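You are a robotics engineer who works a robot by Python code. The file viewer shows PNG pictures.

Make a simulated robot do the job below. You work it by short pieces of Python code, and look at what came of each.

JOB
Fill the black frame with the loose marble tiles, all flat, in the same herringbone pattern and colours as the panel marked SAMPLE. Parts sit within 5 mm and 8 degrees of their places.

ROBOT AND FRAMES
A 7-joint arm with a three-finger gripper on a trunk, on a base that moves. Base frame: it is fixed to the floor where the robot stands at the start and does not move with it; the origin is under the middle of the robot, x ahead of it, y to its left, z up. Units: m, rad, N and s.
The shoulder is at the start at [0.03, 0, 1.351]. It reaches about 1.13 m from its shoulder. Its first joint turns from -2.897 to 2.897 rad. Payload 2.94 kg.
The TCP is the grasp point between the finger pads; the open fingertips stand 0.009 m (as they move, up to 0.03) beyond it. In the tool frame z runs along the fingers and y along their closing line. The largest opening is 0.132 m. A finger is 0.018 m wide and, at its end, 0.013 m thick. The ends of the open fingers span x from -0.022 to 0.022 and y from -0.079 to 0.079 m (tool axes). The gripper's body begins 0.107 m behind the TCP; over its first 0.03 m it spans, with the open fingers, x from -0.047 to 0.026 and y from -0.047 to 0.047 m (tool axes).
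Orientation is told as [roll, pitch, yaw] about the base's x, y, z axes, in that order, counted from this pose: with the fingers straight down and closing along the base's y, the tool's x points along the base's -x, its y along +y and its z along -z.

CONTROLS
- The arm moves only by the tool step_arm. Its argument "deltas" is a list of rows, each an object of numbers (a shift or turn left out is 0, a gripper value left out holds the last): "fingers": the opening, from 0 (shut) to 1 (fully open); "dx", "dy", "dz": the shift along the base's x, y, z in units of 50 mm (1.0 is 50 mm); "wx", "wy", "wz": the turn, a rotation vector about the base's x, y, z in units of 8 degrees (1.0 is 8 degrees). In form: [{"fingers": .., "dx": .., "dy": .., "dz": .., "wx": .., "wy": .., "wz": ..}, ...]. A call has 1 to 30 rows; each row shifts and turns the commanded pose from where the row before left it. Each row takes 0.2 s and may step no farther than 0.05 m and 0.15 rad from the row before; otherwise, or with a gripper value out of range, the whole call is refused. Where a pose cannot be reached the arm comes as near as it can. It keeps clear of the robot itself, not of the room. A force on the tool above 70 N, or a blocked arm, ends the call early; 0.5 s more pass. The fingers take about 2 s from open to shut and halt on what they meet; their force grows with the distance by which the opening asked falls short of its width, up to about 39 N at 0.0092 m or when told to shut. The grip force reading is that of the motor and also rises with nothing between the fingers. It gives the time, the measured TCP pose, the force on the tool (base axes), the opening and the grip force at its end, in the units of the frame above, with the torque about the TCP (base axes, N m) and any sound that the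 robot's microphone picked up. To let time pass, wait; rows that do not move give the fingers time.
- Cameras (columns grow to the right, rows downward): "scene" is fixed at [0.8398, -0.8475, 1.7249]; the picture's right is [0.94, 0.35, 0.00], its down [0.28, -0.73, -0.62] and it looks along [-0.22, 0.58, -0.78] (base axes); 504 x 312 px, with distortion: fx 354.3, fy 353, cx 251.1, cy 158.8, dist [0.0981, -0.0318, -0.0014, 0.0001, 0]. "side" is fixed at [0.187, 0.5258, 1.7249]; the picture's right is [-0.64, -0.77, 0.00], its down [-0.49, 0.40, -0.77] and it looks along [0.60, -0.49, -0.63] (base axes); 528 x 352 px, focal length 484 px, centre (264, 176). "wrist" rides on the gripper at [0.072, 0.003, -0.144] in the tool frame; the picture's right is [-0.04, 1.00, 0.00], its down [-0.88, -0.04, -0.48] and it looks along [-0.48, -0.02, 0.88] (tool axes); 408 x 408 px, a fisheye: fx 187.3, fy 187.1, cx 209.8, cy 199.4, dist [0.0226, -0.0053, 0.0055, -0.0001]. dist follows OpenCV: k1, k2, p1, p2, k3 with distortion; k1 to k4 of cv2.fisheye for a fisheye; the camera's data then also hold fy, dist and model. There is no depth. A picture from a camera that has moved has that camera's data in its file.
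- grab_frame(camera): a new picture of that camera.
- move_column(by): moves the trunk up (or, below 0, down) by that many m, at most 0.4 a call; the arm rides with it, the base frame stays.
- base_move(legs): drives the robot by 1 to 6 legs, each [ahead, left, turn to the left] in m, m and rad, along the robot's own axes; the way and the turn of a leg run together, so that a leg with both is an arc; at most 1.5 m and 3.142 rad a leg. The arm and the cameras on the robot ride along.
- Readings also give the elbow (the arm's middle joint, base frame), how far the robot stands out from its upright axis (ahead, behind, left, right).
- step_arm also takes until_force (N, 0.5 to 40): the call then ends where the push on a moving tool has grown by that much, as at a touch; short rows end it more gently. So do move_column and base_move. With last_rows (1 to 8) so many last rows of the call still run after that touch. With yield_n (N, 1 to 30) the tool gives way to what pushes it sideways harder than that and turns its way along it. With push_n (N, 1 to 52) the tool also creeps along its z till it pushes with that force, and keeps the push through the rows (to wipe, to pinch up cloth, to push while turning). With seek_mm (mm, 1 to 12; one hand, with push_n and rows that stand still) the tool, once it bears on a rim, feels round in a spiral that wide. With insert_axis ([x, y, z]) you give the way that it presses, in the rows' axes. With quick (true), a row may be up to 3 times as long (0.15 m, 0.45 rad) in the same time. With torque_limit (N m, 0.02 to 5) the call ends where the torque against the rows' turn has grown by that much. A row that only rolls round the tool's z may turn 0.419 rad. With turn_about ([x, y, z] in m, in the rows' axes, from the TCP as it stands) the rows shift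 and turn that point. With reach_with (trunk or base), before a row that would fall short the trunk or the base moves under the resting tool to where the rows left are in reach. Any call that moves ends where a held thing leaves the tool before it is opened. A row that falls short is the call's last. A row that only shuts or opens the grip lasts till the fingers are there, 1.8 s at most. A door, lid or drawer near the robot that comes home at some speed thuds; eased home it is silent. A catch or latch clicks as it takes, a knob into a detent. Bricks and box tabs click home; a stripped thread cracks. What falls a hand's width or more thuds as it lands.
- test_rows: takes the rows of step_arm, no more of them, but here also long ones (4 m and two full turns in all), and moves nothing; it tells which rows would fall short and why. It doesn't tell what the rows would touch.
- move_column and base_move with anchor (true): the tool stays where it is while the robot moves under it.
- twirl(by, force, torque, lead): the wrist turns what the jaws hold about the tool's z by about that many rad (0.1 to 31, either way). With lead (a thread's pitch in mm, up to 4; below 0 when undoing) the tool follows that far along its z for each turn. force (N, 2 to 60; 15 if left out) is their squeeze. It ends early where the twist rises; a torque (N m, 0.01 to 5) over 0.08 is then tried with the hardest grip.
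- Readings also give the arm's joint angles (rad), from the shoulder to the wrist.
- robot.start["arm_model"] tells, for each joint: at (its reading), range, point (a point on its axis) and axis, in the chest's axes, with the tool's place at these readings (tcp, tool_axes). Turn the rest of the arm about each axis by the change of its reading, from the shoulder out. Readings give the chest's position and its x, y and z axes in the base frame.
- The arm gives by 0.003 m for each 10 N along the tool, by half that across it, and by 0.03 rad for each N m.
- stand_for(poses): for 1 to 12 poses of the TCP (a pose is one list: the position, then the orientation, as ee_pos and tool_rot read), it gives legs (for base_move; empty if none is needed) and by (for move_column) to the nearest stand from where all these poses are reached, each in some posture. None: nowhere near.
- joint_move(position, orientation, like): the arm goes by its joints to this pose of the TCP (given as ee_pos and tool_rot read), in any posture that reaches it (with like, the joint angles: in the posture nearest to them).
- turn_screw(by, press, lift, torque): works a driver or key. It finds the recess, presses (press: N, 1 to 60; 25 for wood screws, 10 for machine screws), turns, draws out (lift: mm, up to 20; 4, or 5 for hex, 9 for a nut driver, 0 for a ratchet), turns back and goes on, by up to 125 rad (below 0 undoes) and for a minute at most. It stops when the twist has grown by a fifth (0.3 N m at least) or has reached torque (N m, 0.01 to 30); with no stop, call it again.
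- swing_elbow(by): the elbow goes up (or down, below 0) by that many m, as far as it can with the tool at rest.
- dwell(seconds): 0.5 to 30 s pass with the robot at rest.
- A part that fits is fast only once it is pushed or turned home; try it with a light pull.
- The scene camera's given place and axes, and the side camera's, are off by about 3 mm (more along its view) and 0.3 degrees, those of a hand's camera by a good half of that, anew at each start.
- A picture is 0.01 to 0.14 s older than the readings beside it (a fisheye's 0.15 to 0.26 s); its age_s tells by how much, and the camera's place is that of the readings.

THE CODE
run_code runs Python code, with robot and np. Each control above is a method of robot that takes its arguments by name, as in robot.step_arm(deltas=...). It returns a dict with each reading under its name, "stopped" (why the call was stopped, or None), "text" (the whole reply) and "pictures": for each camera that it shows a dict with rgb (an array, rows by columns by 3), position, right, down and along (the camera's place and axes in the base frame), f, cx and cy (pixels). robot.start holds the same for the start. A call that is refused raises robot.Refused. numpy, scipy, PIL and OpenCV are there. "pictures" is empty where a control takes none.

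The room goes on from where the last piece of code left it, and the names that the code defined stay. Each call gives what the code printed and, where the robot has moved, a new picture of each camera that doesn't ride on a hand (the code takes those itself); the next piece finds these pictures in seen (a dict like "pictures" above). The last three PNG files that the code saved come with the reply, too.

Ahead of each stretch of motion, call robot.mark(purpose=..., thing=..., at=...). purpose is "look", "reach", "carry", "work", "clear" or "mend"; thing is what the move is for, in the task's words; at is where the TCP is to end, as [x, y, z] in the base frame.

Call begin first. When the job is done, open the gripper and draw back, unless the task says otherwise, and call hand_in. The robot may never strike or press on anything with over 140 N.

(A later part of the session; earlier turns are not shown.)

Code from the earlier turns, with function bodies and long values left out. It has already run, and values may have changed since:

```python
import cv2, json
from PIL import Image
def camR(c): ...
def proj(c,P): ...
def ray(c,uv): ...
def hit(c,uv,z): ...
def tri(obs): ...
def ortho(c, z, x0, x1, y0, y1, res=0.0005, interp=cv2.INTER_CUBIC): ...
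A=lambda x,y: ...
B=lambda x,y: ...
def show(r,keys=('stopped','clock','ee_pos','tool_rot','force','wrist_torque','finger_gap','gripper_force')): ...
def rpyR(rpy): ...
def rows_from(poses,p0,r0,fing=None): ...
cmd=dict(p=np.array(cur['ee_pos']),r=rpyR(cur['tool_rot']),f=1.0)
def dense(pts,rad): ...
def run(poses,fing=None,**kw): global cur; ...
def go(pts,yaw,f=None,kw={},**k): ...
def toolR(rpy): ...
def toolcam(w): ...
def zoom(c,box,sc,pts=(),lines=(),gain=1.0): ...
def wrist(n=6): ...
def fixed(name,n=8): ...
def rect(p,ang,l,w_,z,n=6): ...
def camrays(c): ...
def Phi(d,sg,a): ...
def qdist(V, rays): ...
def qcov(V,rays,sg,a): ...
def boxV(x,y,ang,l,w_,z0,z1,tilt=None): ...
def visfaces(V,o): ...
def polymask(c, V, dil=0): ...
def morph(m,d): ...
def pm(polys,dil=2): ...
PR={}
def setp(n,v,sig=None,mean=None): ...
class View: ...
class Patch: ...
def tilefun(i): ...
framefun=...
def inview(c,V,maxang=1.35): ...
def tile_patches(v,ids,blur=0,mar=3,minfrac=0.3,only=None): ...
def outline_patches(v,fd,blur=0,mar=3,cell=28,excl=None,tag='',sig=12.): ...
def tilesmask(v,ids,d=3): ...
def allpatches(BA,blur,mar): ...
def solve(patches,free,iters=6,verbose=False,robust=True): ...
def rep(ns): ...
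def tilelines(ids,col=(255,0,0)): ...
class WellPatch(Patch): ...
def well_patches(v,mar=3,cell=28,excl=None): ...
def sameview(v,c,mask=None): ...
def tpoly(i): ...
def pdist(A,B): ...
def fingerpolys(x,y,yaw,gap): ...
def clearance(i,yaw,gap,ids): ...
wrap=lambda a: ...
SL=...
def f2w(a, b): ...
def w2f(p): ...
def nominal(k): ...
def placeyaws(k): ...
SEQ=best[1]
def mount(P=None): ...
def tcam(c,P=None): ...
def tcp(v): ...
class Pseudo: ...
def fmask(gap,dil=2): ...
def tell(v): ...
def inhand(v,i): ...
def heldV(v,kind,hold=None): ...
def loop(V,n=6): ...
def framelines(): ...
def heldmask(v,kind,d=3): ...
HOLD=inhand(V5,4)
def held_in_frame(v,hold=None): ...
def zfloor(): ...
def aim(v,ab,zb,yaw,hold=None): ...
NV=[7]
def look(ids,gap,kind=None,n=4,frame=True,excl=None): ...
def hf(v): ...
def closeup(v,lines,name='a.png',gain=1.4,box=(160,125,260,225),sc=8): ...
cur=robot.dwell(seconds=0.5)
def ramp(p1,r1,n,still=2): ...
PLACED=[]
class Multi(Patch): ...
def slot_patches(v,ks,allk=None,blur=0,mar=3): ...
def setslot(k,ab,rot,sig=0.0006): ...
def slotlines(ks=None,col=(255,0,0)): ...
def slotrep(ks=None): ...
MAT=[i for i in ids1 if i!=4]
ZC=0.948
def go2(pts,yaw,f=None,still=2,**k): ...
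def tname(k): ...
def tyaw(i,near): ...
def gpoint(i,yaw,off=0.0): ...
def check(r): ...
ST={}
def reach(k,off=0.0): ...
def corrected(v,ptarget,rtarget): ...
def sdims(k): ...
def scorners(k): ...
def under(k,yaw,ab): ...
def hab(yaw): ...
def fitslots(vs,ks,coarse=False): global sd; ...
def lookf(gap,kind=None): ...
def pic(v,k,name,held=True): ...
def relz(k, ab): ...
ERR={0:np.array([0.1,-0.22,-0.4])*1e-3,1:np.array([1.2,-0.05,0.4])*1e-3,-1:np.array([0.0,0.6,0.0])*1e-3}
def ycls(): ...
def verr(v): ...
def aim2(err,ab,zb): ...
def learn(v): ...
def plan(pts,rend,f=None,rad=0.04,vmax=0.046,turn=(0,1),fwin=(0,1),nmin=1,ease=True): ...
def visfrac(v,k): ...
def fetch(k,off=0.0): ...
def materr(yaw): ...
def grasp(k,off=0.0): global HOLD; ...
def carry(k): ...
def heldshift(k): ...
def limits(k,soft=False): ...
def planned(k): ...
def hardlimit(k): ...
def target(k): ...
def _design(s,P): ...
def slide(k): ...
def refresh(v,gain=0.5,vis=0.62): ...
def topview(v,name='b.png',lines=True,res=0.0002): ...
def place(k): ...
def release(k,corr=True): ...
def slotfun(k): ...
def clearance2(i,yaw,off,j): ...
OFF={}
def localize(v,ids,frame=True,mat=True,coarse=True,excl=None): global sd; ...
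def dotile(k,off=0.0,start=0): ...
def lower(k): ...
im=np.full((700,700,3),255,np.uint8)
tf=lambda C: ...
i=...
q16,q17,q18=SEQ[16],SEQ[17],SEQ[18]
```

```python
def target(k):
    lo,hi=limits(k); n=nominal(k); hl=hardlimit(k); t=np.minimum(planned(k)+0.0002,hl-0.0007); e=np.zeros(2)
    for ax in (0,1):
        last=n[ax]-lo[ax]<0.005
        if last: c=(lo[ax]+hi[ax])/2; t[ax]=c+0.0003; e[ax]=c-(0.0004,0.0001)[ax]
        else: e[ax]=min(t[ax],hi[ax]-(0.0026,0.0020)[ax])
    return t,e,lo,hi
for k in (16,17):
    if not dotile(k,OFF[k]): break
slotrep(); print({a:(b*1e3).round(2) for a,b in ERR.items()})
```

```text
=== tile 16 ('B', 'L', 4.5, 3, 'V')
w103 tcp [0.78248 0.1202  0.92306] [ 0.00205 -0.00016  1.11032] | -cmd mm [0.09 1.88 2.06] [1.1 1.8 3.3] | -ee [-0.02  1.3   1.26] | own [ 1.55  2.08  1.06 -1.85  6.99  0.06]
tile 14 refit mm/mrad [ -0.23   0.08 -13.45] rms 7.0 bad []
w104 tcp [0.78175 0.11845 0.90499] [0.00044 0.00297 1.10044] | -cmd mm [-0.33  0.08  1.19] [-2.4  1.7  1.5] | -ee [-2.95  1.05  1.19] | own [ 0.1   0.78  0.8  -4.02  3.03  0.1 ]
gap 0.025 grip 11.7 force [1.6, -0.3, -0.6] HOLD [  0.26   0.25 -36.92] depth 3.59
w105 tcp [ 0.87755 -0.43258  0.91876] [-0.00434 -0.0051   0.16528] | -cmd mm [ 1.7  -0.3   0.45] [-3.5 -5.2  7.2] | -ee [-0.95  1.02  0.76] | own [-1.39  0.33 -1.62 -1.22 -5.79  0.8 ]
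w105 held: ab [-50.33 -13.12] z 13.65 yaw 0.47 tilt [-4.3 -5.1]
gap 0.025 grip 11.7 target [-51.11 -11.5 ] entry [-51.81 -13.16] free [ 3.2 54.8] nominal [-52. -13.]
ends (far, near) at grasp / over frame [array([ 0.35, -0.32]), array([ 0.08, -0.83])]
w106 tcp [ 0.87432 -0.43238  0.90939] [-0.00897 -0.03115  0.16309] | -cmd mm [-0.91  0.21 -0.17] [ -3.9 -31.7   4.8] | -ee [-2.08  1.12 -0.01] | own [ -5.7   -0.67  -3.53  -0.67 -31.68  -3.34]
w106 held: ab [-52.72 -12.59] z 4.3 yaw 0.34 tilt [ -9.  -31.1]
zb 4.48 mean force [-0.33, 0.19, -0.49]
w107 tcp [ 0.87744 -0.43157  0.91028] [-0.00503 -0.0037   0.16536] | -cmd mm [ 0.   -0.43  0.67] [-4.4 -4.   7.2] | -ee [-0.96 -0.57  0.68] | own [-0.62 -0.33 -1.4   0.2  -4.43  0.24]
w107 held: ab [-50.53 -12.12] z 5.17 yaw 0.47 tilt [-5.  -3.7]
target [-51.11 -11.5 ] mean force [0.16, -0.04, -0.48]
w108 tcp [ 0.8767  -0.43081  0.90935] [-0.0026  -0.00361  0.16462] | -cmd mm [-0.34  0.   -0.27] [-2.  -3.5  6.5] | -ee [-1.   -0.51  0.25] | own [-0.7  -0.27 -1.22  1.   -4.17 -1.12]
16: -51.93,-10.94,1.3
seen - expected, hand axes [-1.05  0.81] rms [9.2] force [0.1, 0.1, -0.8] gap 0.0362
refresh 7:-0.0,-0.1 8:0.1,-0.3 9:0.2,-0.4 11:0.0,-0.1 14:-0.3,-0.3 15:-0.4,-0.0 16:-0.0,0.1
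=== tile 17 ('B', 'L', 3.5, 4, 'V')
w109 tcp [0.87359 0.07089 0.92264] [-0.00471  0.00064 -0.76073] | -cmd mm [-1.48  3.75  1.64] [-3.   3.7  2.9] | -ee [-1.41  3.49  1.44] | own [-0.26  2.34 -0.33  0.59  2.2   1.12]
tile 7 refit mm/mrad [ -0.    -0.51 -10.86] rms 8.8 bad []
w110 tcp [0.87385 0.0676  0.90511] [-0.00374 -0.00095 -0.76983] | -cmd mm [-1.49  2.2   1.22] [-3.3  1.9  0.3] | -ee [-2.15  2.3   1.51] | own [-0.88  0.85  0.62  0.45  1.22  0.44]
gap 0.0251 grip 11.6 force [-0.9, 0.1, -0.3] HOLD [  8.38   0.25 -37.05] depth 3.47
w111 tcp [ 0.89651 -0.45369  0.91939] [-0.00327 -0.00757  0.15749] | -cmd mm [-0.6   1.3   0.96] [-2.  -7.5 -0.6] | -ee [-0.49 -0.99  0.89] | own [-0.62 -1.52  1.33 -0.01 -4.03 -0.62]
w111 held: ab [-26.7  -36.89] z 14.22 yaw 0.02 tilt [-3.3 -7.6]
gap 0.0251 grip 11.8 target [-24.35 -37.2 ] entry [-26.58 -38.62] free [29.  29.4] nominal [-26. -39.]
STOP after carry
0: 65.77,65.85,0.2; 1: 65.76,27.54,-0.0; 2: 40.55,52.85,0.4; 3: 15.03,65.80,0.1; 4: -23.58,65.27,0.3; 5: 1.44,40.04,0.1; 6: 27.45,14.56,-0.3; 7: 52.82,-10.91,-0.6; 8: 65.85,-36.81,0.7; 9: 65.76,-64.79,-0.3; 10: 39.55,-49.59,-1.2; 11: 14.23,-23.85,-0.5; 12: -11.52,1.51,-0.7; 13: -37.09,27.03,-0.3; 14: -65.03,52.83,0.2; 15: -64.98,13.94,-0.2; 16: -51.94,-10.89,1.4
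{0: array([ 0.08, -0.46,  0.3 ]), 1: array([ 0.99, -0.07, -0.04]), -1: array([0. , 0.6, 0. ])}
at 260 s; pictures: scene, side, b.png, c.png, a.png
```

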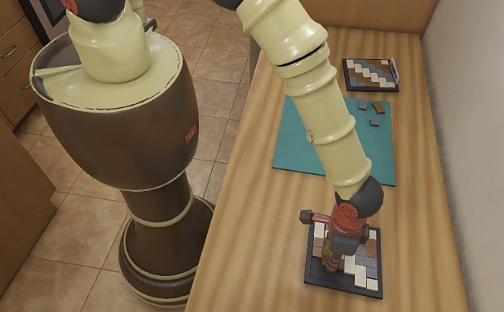

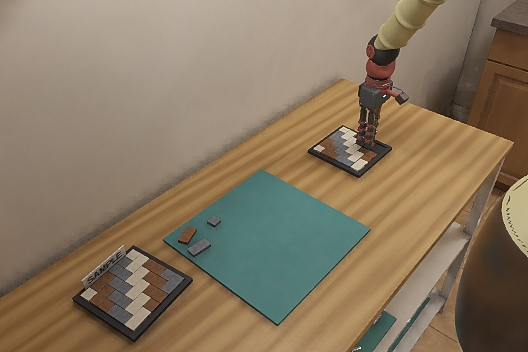

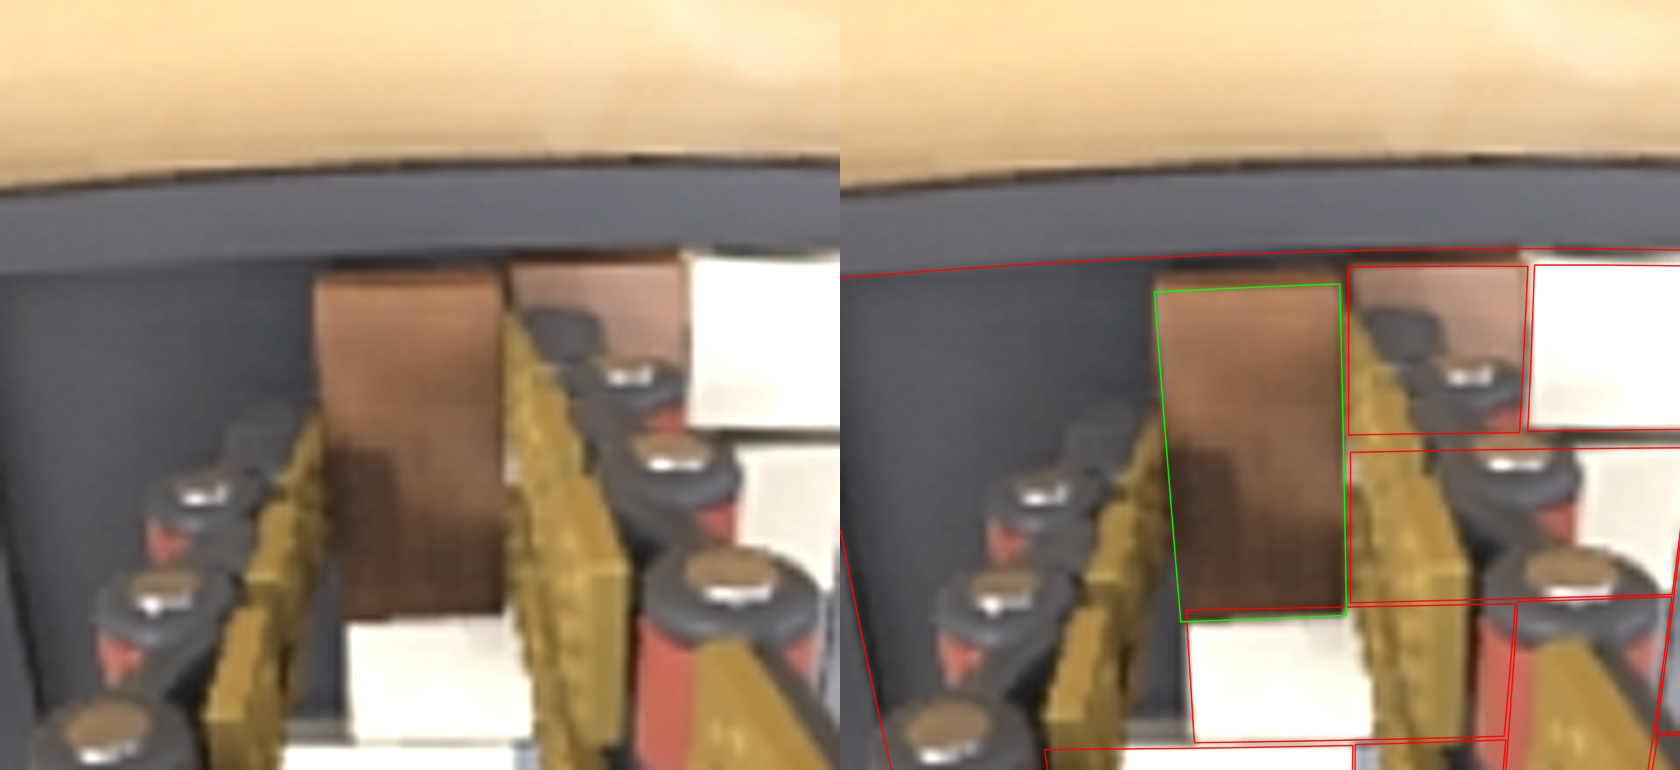

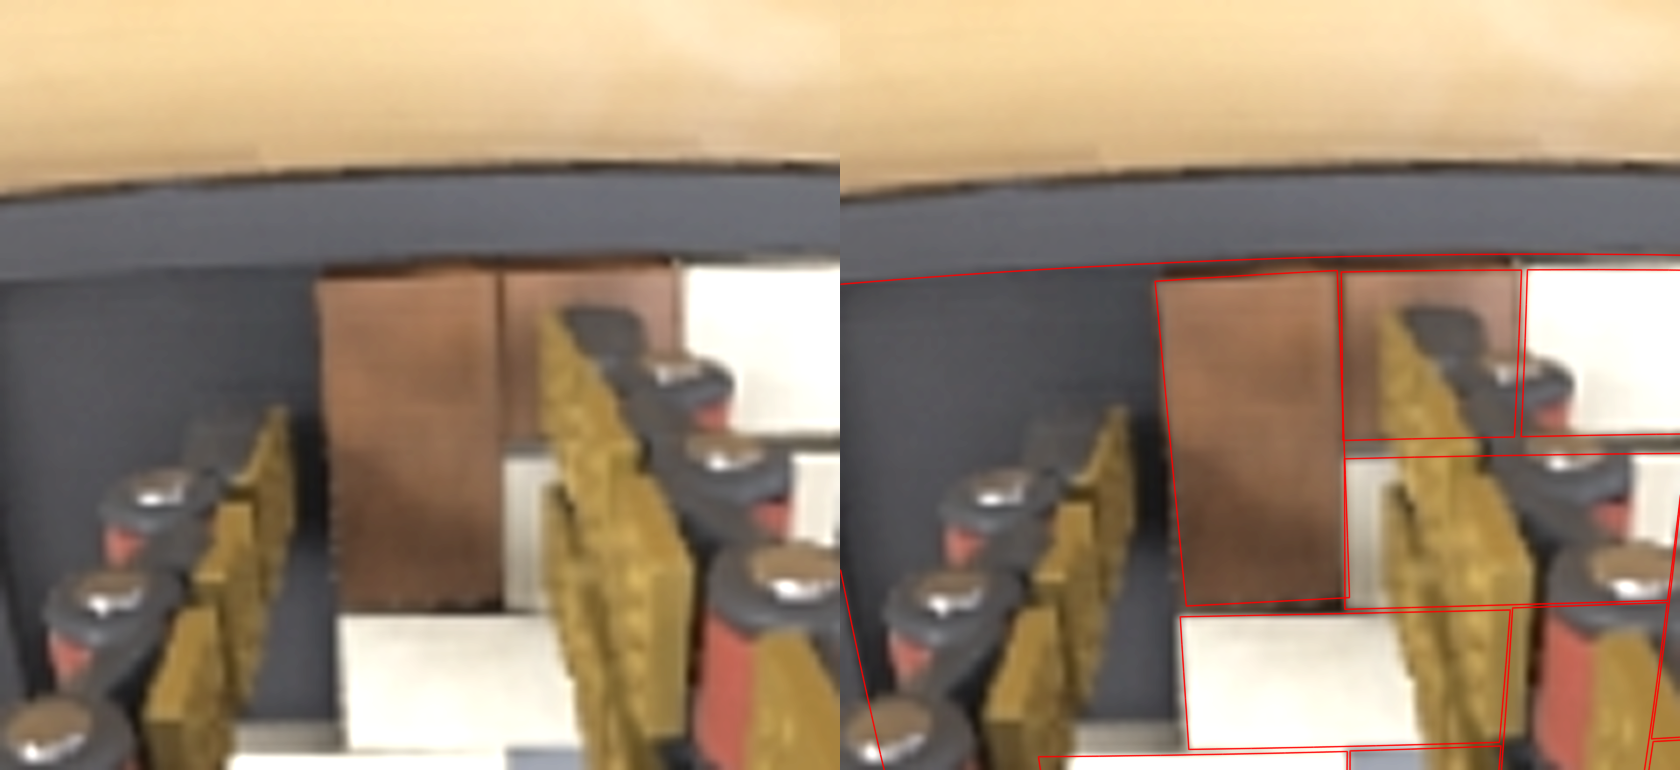

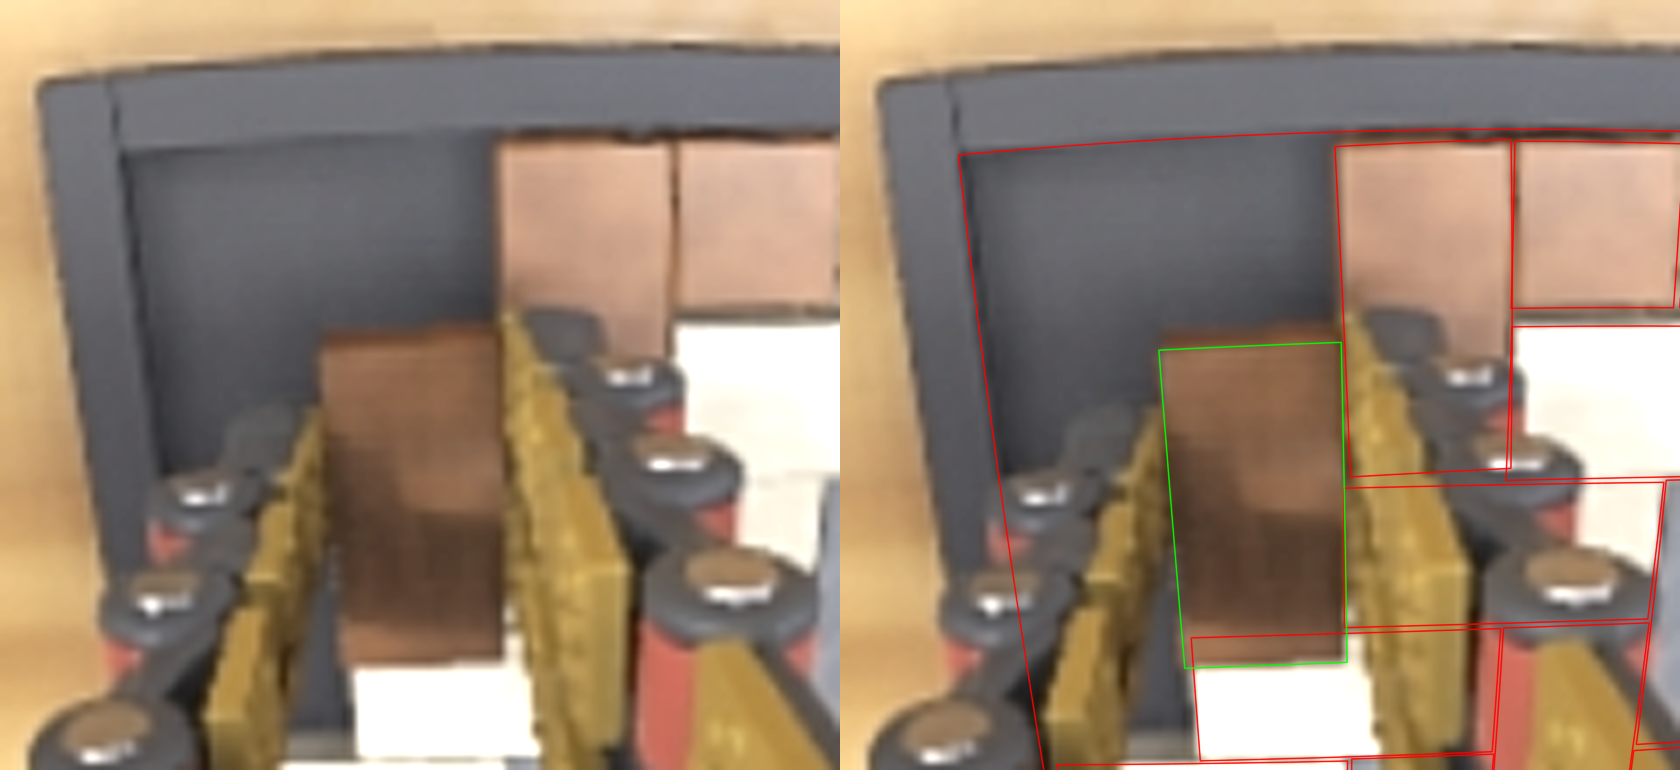

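```python
def lookf(gap,kind=None):
    w=wrist(4); v=View(f'w{NV[0]}',w,fmask(gap),st=0.001,sr=0.002); NV[0]+=1
    if kind: v.mask=v.mask|heldmask(v,kind,4)
    tm=np.zeros_like(v.mask)
    for k in PLACED: tm|=polymask(v.cam(),slotfun(k)[0](PR)[:4])
    tm=morph(tm,2)
    for blur,mar,it,sg in ((1.0,4,3,40.),(0,3,3,25.),(0,3,3,25.)):
        v.ps=outline_patches(v,framefun,blur,mar,tag='fr',sig=sg,excl=tm)
        solve(v.ps,v.own,it)
    assert max(abs(PR[n]) for n in v.own[3:])<0.010 and max(abs(PR[n]) for n in v.own[:3])<0.005,[PR[n] for n in v.own]
    if kind: v.mask=fmask(gap)|heldmask(v,kind,2)
    return v
v=lookf(0.024,'L'); tell(v); hf(v); ST['over']=v
ERR[0]=np.array([0.2,-0.3,0.3])*1e-3
print(dotile(17,OFF[17],start=3))
slotrep(); print({a:(b*1e3).round(2) for a,b in ERR.items()}); print([np.round(x*1e3,2) for x in target(18)])
```

```text
w112 tcp [ 0.89655 -0.45358  0.91947] [-0.00439 -0.0066   0.15767] | -cmd mm [-0.56  1.41  1.04] [-3.3 -6.7 -0.4] | -ee [-0.45 -0.88  0.97] | own [-0.47 -1.25  1.48 -1.27 -3.24 -0.45]
w112 held: ab [-26.68 -36.83] z 14.29 yaw 0.03 tilt [-4.4 -6.6]
=== tile 17 ('B', 'L', 3.5, 4, 'V')
ends (far, near) at grasp / over frame [array([ 0.48, -0.71]), array([ 0.49, -0.19])]
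w113 tcp [ 0.89621 -0.45419  0.91058] [-0.0035  -0.00589  0.15739] | -cmd mm [-1.26  1.49  1.14] [-2.5 -5.9 -0.7] | -ee [-2.19  0.41 -0.82] | own [-0.49  0.25 -1.26 -0.87 -2.76 -0.71]
w113 held: ab [-27.12 -37.35] z 5.4 yaw 0.02 tilt [-3.5 -5.9]
zb 4.35 mean force [0.09, 0.27, -0.9]
w114 tcp [ 0.8998  -0.45346  0.90968] [-0.00448 -0.00545  0.15793] | -cmd mm [-0.18  1.2   0.98] [-3.6 -5.6 -0.2] | -ee [-1.6  -0.36 -0.12] | own [ 0.95 -0.   -1.03 -0.48 -2.33 -0.36]
w114 held: ab [-23.47 -37.22] z 4.49 yaw 0.05 tilt [-4.5 -5.5]
target [-24.35 -37.2 ] mean force [-0.16, -0.11, -0.49]
w115 tcp [ 0.89934 -0.45354  0.90977] [-0.00385 -0.00551  0.15772] | -cmd mm [-0.12  1.2   1.07] [-2.9 -5.5 -0.4] | -ee [-1.86 -0.24 -0.03] | own [ 0.59  0.14 -1.04 -0.69 -3.44 -0.55]
17: -24.83,-37.91,-0.9
seen - expected, hand axes [-0.83 -0.69] rms [12.0] force [-0.3, 0.4, 0.9] gap 0.0361
refresh 3:-0.5,0.2 4:-0.0,0.7 7:-0.1,-0.1 8:0.6,0.2 9:0.2,-0.0 10:-0.0,0.2 13:0.0,0.3 14:-0.4,0.1 15:-0.3,0.4 16:0.2,-0.3 17:-0.0,-0.0
True
0: 65.77,65.85,0.2; 1: 65.76,27.54,-0.0; 2: 40.55,52.85,0.4; 3: 14.79,65.89,-0.6; 4: -23.60,65.60,0.2; 5: 1.44,40.04,0.1; 6: 27.45,14.56,-0.3; 7: 52.78,-10.95,-0.8; 8: 66.14,-36.70,-0.0; 9: 65.88,-64.81,-0.2; 10: 39.54,-49.51,-0.6; 11: 14.23,-23.85,-0.5; 12: -11.52,1.51,-0.7; 13: -37.08,27.19,-0.0; 14: -65.22,52.86,0.3; 15: -65.13,14.14,-0.2; 16: -51.85,-11.04,0.9; 17: -24.83,-37.93,-0.9
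{0: array([-0.17,  0.41,  0.63]), 1: array([ 0.99, -0.07, -0.04]), -1: array([0. , 0.6, 0. ])}
[array([  1.35, -64.37]), array([ -1.33, -64.77]), array([-53., -66.]), array([  1.27, -63.34])]
at 263 s; pictures: scene, side, b.png, c.png
```

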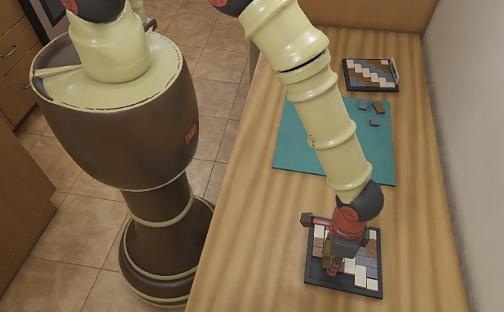

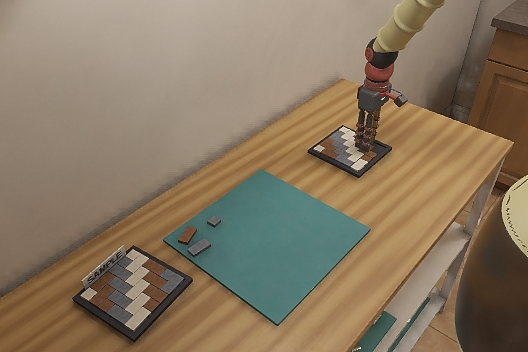

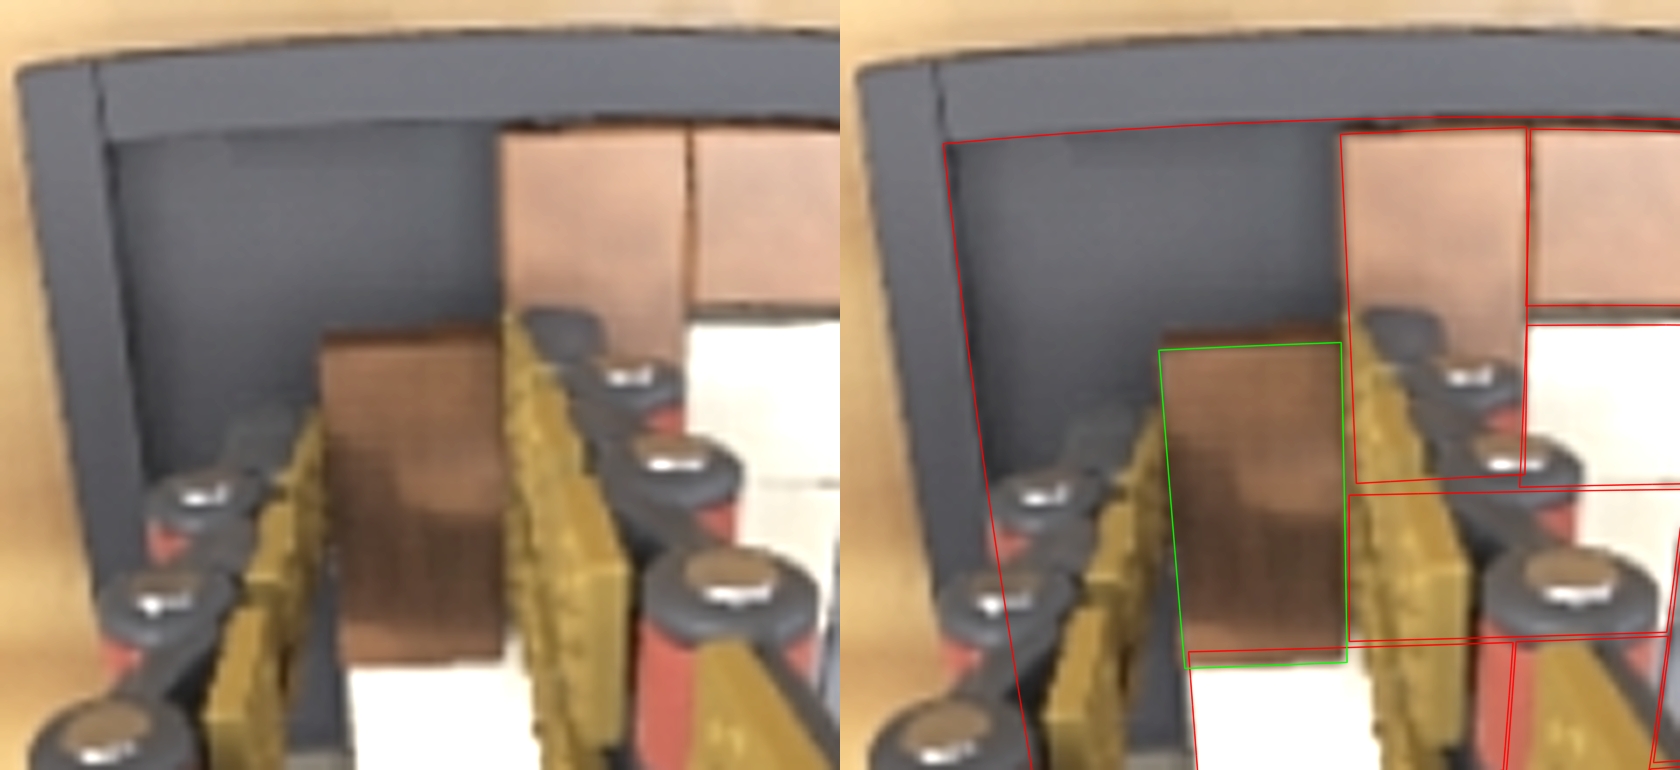

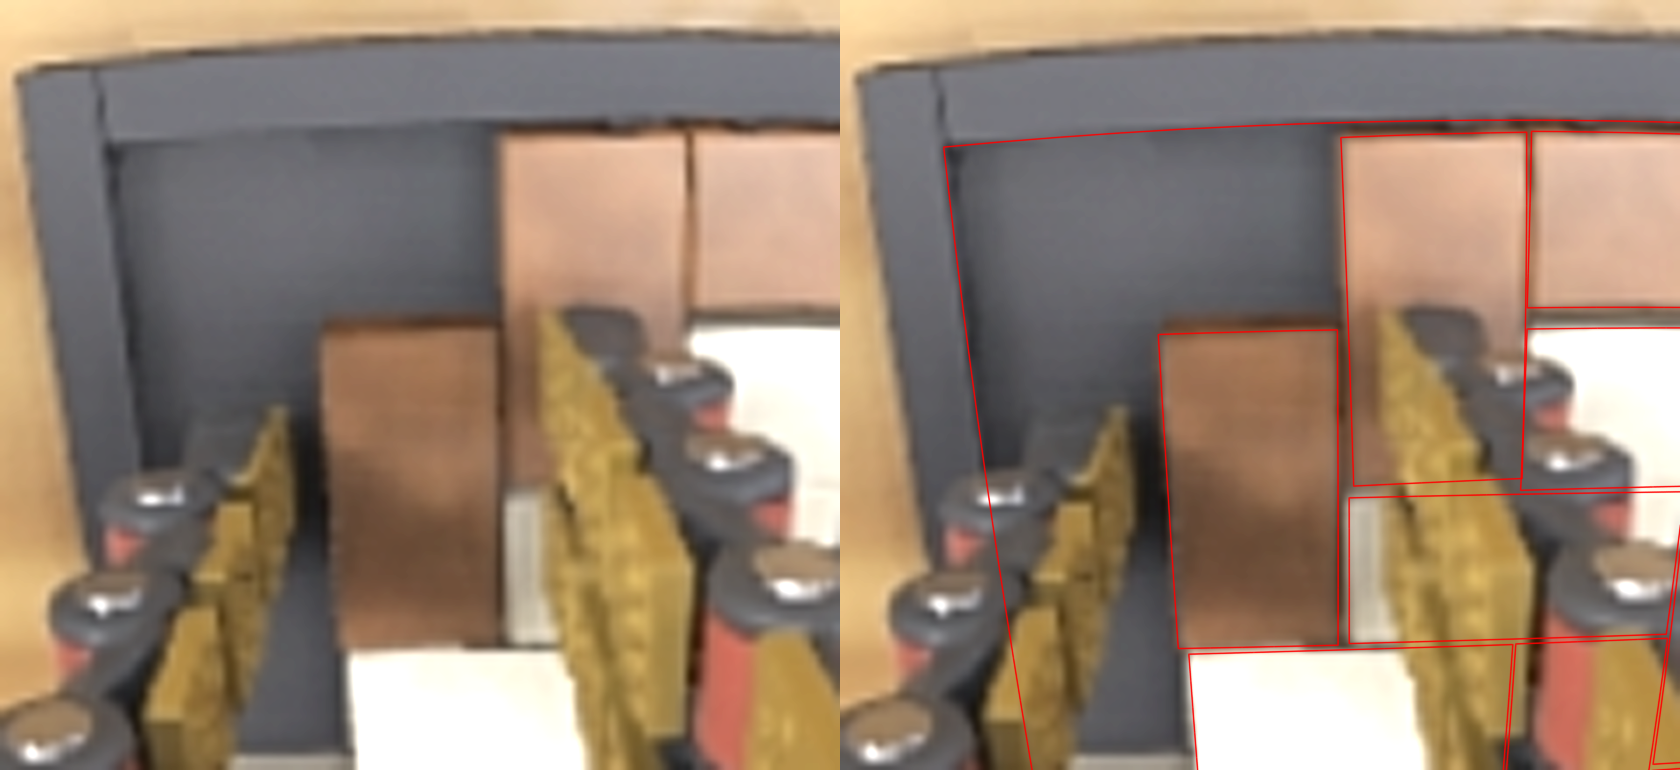

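```python
def target(k):
    lo,hi=limits(k); n=nominal(k); hl=hardlimit(k); t=np.minimum(planned(k)+0.0002,hl-0.0007); e=np.zeros(2)
    for ax in (0,1):
        last=n[ax]-lo[ax]<0.005
        if last: c=(lo[ax]+hi[ax])/2; t[ax]=max(c+0.0003,lo[ax]+0.0021); e[ax]=c-0.0003
        else: e[ax]=min(t[ax],hi[ax]-(0.0026,0.0020)[ax])
    return t,e,lo,hi
def carry(k):
    i,yg,yp,_=SEQ[k]; yp=PR['fa']+np.round((yp-PR['fa'])/(np.pi/2))*np.pi/2; ST['yp']=yp
    t,e,lo,hi=target(k); ph,rc=aim2(ERR[ycls()],e,0.017); p0=cmd['p']
    robot.mark(purpose='carry',thing=tname(k)+' to its place in the black frame',at=list(aim2(0,t,relz(k,t))[0]))
    poses,_=plan([[p0[0],p0[1],ZC],[ph[0],ph[1],ZC],ph],rc,rad=0.025,vmax=0.045,turn=(0.08,0.88))
    poses+=[(ph-[0,0,d],rc) for d in (0.002,0.0035,0.0045,0.005,0.005,0.005)]
    r=run(poses); check(r)
    v=lookf(0.024,SL[k][1]); ST['over']=v; tell(v); hf(v)
    print('gap',r['finger_gap'],'grip',r['gripper_force'],'target',(t*1e3).round(2),'entry',(e*1e3).round(2),'free',((hi-lo)*1e3).round(1),'nominal',(nominal(k)*1e3).round(1))
    return 0.0235<r['finger_gap']<0.0265 and r['gripper_force']>6
def upto_over(k):
    print('=== tile',k,SL[k])
    if not reach(k,OFF[k]):
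        Image.fromarray(zoom(ST['hover'].cam(),np.array([0,0,408,300]),3,lines=tilelines(MAT))).save('a.png'); print('STOP after reach'); return False
    if not grasp(k,OFF[k]):
        v=ST['grasp']; closeup(v,[(loop(heldV(v,SL[k][1])[:4]),(0,255,0))],'a.png',gain=1.1); print('STOP after grasp'); return False
    ok=carry(k); pic(ST['over'],k,'a.png'); print('ends',heldshift(k)); return ok
ERR[0]=np.array([0.0,-0.1,0.5])*1e-3
print(upto_over(18))
```

```text
=== tile 18 ('B', 'L', 2.5, 5, 'V')
w116 tcp [0.93119 0.16008 0.92296] [-0.00289 -0.00155 -1.02882] | -cmd mm [0.58 5.38 1.96] [-2.8  1.7  3.9] | -ee [-0.91  4.48  2.56] | own [ 1.07  3.72  1.14  2.67 -1.06  0.85]
tile 0 refit mm/mrad [  0.32  -0.41 -10.99] rms 7.5 bad []
w117 tcp [0.93094 0.15641 0.90622] [-0.00358 -0.00131 -1.03715] | -cmd mm [0.25 4.03 2.5 ] [-2.9  2.4  2.2] | -ee [-0.36  2.91  0.72] | own [-0.75  3.15  1.41  1.96 -0.62  1.82]
gap 0.0252 grip 11.3 force [-0.1, 0.6, 0.3] HOLD [  1.57   0.25 -38.16] depth 2.36
STOP after grasp
False
at 271 s; pictures: scene, side, a.png
```

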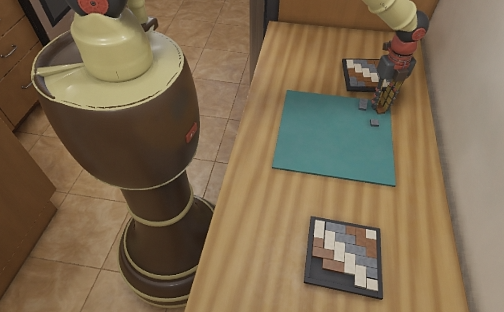

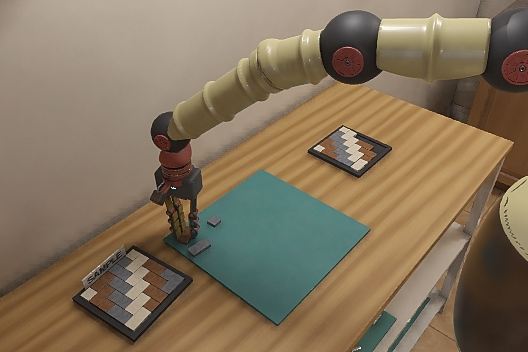

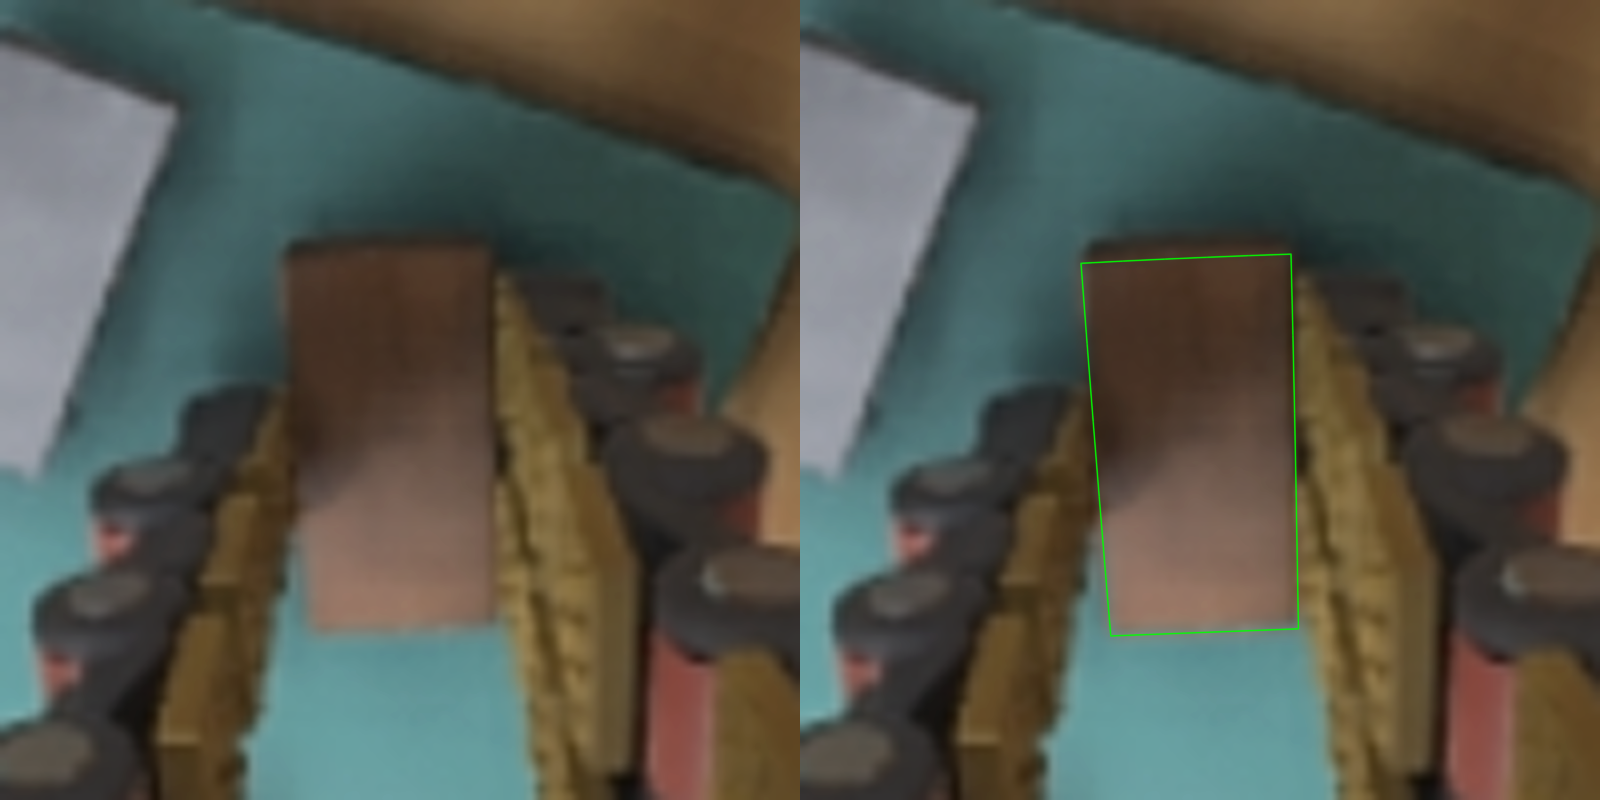

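```python
print(cur['robot x, y, heading'],cur['chest position'],cur['trunk travel left (down, up)'])
HOLD[2]=-0.0378; HOLD[0]=0.0011
ERR[0]=np.array([0.0,0.3,0.7])*1e-3
print(carry(18)); pic(ST['over'],18,'a.png'); print('ends',heldshift(18))
```

```text
[0.2326, -0.2593, 0.007] [0.2418, -0.2512, 1.3493] [-0.415, 0.125]
w118 tcp [ 0.93241 -0.47553  0.91755] [ 0.00022 -0.00397  0.16016] | -cmd mm [-1.03  1.16  0.26] [ 0.8 -3.4  2.1] | -ee [-1.69 -0.53 -0.25] | own [-1.21 -0.17 -0.74 -0.9  -2.41  0.47]
w118 held: ab [ -2.06 -63.95] z 11.56 yaw 0.18 tilt [ 0.2 -4. ]
gap 0.0252 grip 11.3 target [  1.35 -63.9 ] entry [ -1.33 -64.97] free [54.3  2.7] nominal [  0. -65.]
True
ends [array([ 0.13, -0.71]), array([-0.46, -0.75])]
at 276 s; pictures: scene, side, a.png
```

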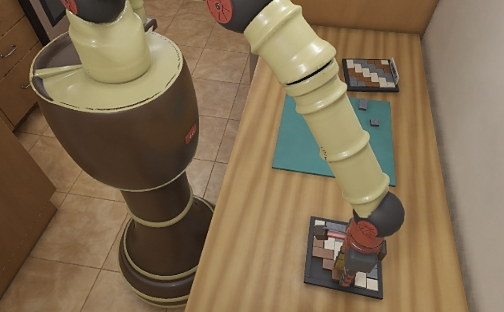

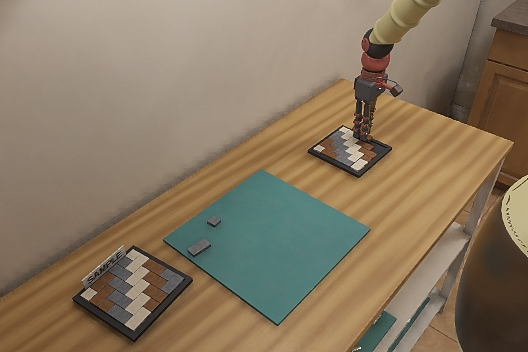

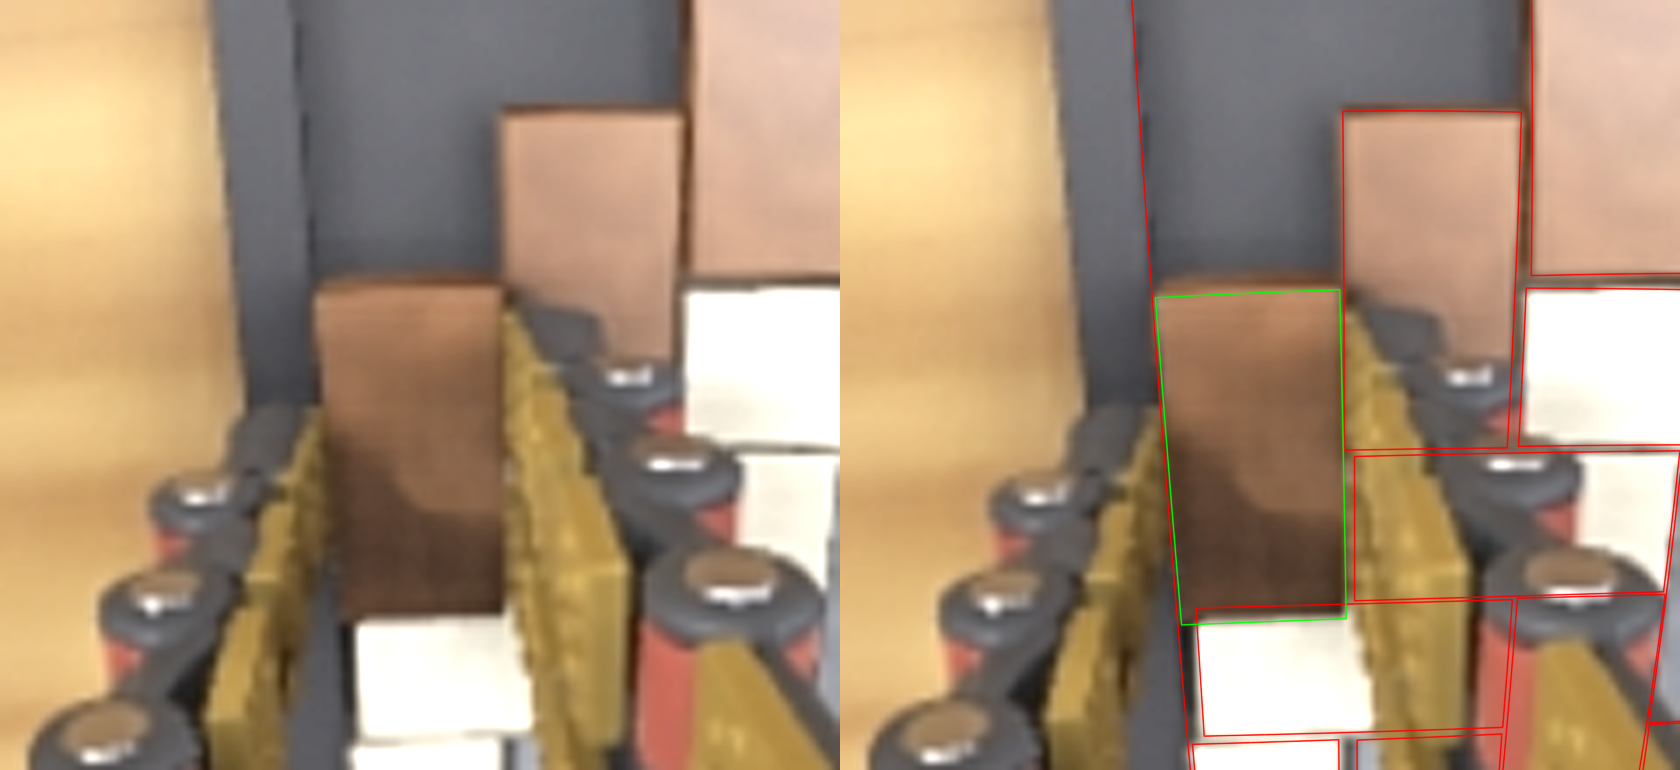

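```python
def lower(k):
    t,e,lo,hi=target(k); zb=max(relz(k,t),relz(k,e)); ST['zb']=zb; v=ST['over']; h=verr(v); E=ERR[ycls()]
    err=np.array([0.8,0.85,0.5])*(h-E)+E; ze=max(zb+0.0003,0.0052)
    pc,rc=aim2(err,e,ze); p0=cmd['p']; dz=p0[2]-pc[2]
    poses=[(np.r_[pc[:2],p0[2]-f*dz],rc) for f in (0.05,0.2,0.5,0.8,1.0)]
    r=run(poses+[poses[-1]]*2); check(r)
    v=lookf(0.024,SL[k][1]); ST['low']=v; tell(v); hf(v); print('zb',round(zb*1e3,2),'mean force',r.get('mean force'))
    ab,z,_,_=held_in_frame(v); ok=abs(z-ze)<0.0015 and np.abs(r.get('mean force',r['force'])).max()<1.5
    if ok: learn(v); learn(v)
    return ok
def slide(k):
    t,e,lo,hi=target(k); v=ST['low']; pc,rc=aim2(0.75*verr(v)+0.25*ERR[ycls()],t,ST['zb']); p0=cmd['p']
    poses=[(np.r_[p0[:2]+0.6*(pc-p0)[:2],p0[2]],rc),(np.r_[pc[:2],(p0[2]+pc[2])/2],rc),(pc,rc),(pc,rc),(pc,rc)]
    r=run(poses); check(r)
    v=lookf(0.024,SL[k][1]); ST['low']=v; tell(v); hf(v); print('target',(t*1e3).round(2),'mean force',r.get('mean force'))
    ab,z,_,_=held_in_frame(v); f=np.abs(r.get('mean force',r['force'])).max()<1.8
    if f: learn(v)
    return -0.0013<z-ST['zb']<0.0013 and (ab-t).min()>-0.0014 and (ab-t).max()<0.0012 and (hardlimit(k)-ab).min()>-0.0002 and (ab-lo).min()>0.0011 and f
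HOLD[0]-=0.0005; HOLD[1]=0.0004
print(place(18)); slotrep(); print({a:(b*1e3).round(2) for a,b in ERR.items()}); print([np.round(x*1e3,2) for x in target(19)])
```

```text
w119 tcp [ 0.93411 -0.47498  0.91031] [ 0.00268 -0.00377  0.16062] | -cmd mm [-0.66  2.51 -0.39] [ 3.2 -2.8  2.5] | -ee [-1.49 -0.18 -0.69] | own [-0.71 -0.1  -1.75  0.64 -2.78 -0.7 ]
w119 held: ab [ -0.8  -63.43] z 4.33 yaw 0.2 tilt [ 2.7 -3.8]
zb 3.6 mean force [0.2, 0.27, -0.33]
w120 tcp [ 0.93671 -0.4748   0.91026] [ 0.00095 -0.00391  0.16055] | -cmd mm [-0.29  2.38  0.43] [ 1.6 -3.2  2.5] | -ee [-0.89  0.6  -0.44] | own [ 0.03 -0.38 -0.02 -1.6  -3.63 -2.14]
w120 held: ab [  1.8  -63.73] z 4.27 yaw 0.2 tilt [ 1.  -3.9]
target [  1.35 -63.9 ] mean force [-0.12, -0.07, -0.81]
w121 tcp [ 0.9364  -0.47563  0.91013] [ 0.00352 -0.00358  0.16018] | -cmd mm [-0.6   1.55  0.31] [ 4.  -2.5  2.1] | -ee [-1.1   0.17 -0.57] | own [-0.58 -0.63 -0.31 -0.38 -2.47 -0.26]
18: 0.84,-63.98,0.2
seen - expected, hand axes [-0.96 -0.26] rms [9.4] force [-0.2, -0.6, -0.5] gap 0.0361
refresh 0:0.1,0.2 2:-0.5,0.1 3:0.2,-0.2 4:0.3,0.4 5:-0.0,0.3 6:-0.2,-0.0 9:0.1,-0.0 12:0.2,0.0 13:0.1,0.3 14:0.1,0.0 15:0.4,0.2 16:0.5,0.0 17:0.4,0.1 18:0.0,0.0
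True
0: 65.83,65.92,0.1; 1: 65.76,27.54,-0.0; 2: 40.29,52.92,0.3; 3: 14.88,65.79,0.1; 4: -23.45,65.79,-0.1; 5: 1.43,40.17,0.1; 6: 27.34,14.54,-0.2; 7: 52.78,-10.95,-0.8; 8: 66.14,-36.70,-0.0; 9: 65.94,-64.83,-0.3; 10: 39.54,-49.51,-0.6; 11: 14.23,-23.85,-0.5; 12: -11.42,1.54,-0.6; 13: -37.05,27.35,0.2; 14: -65.15,52.88,0.2; 15: -64.95,14.24,0.1; 16: -51.59,-11.03,0.5; 17: -24.65,-37.85,-0.7; 18: 0.84,-63.97,0.2
{0: array([-0.29,  1.54,  0.27]), 1: array([ 0.99, -0.07, -0.04]), -1: array([0. , 0.6, 0. ])}
[array([-37.2, -63.9]), array([-39.79, -64.72]), array([-66., -66.]), array([-37.19, -62.83])]
at 280 s; pictures: scene, side, b.png, c.png
```

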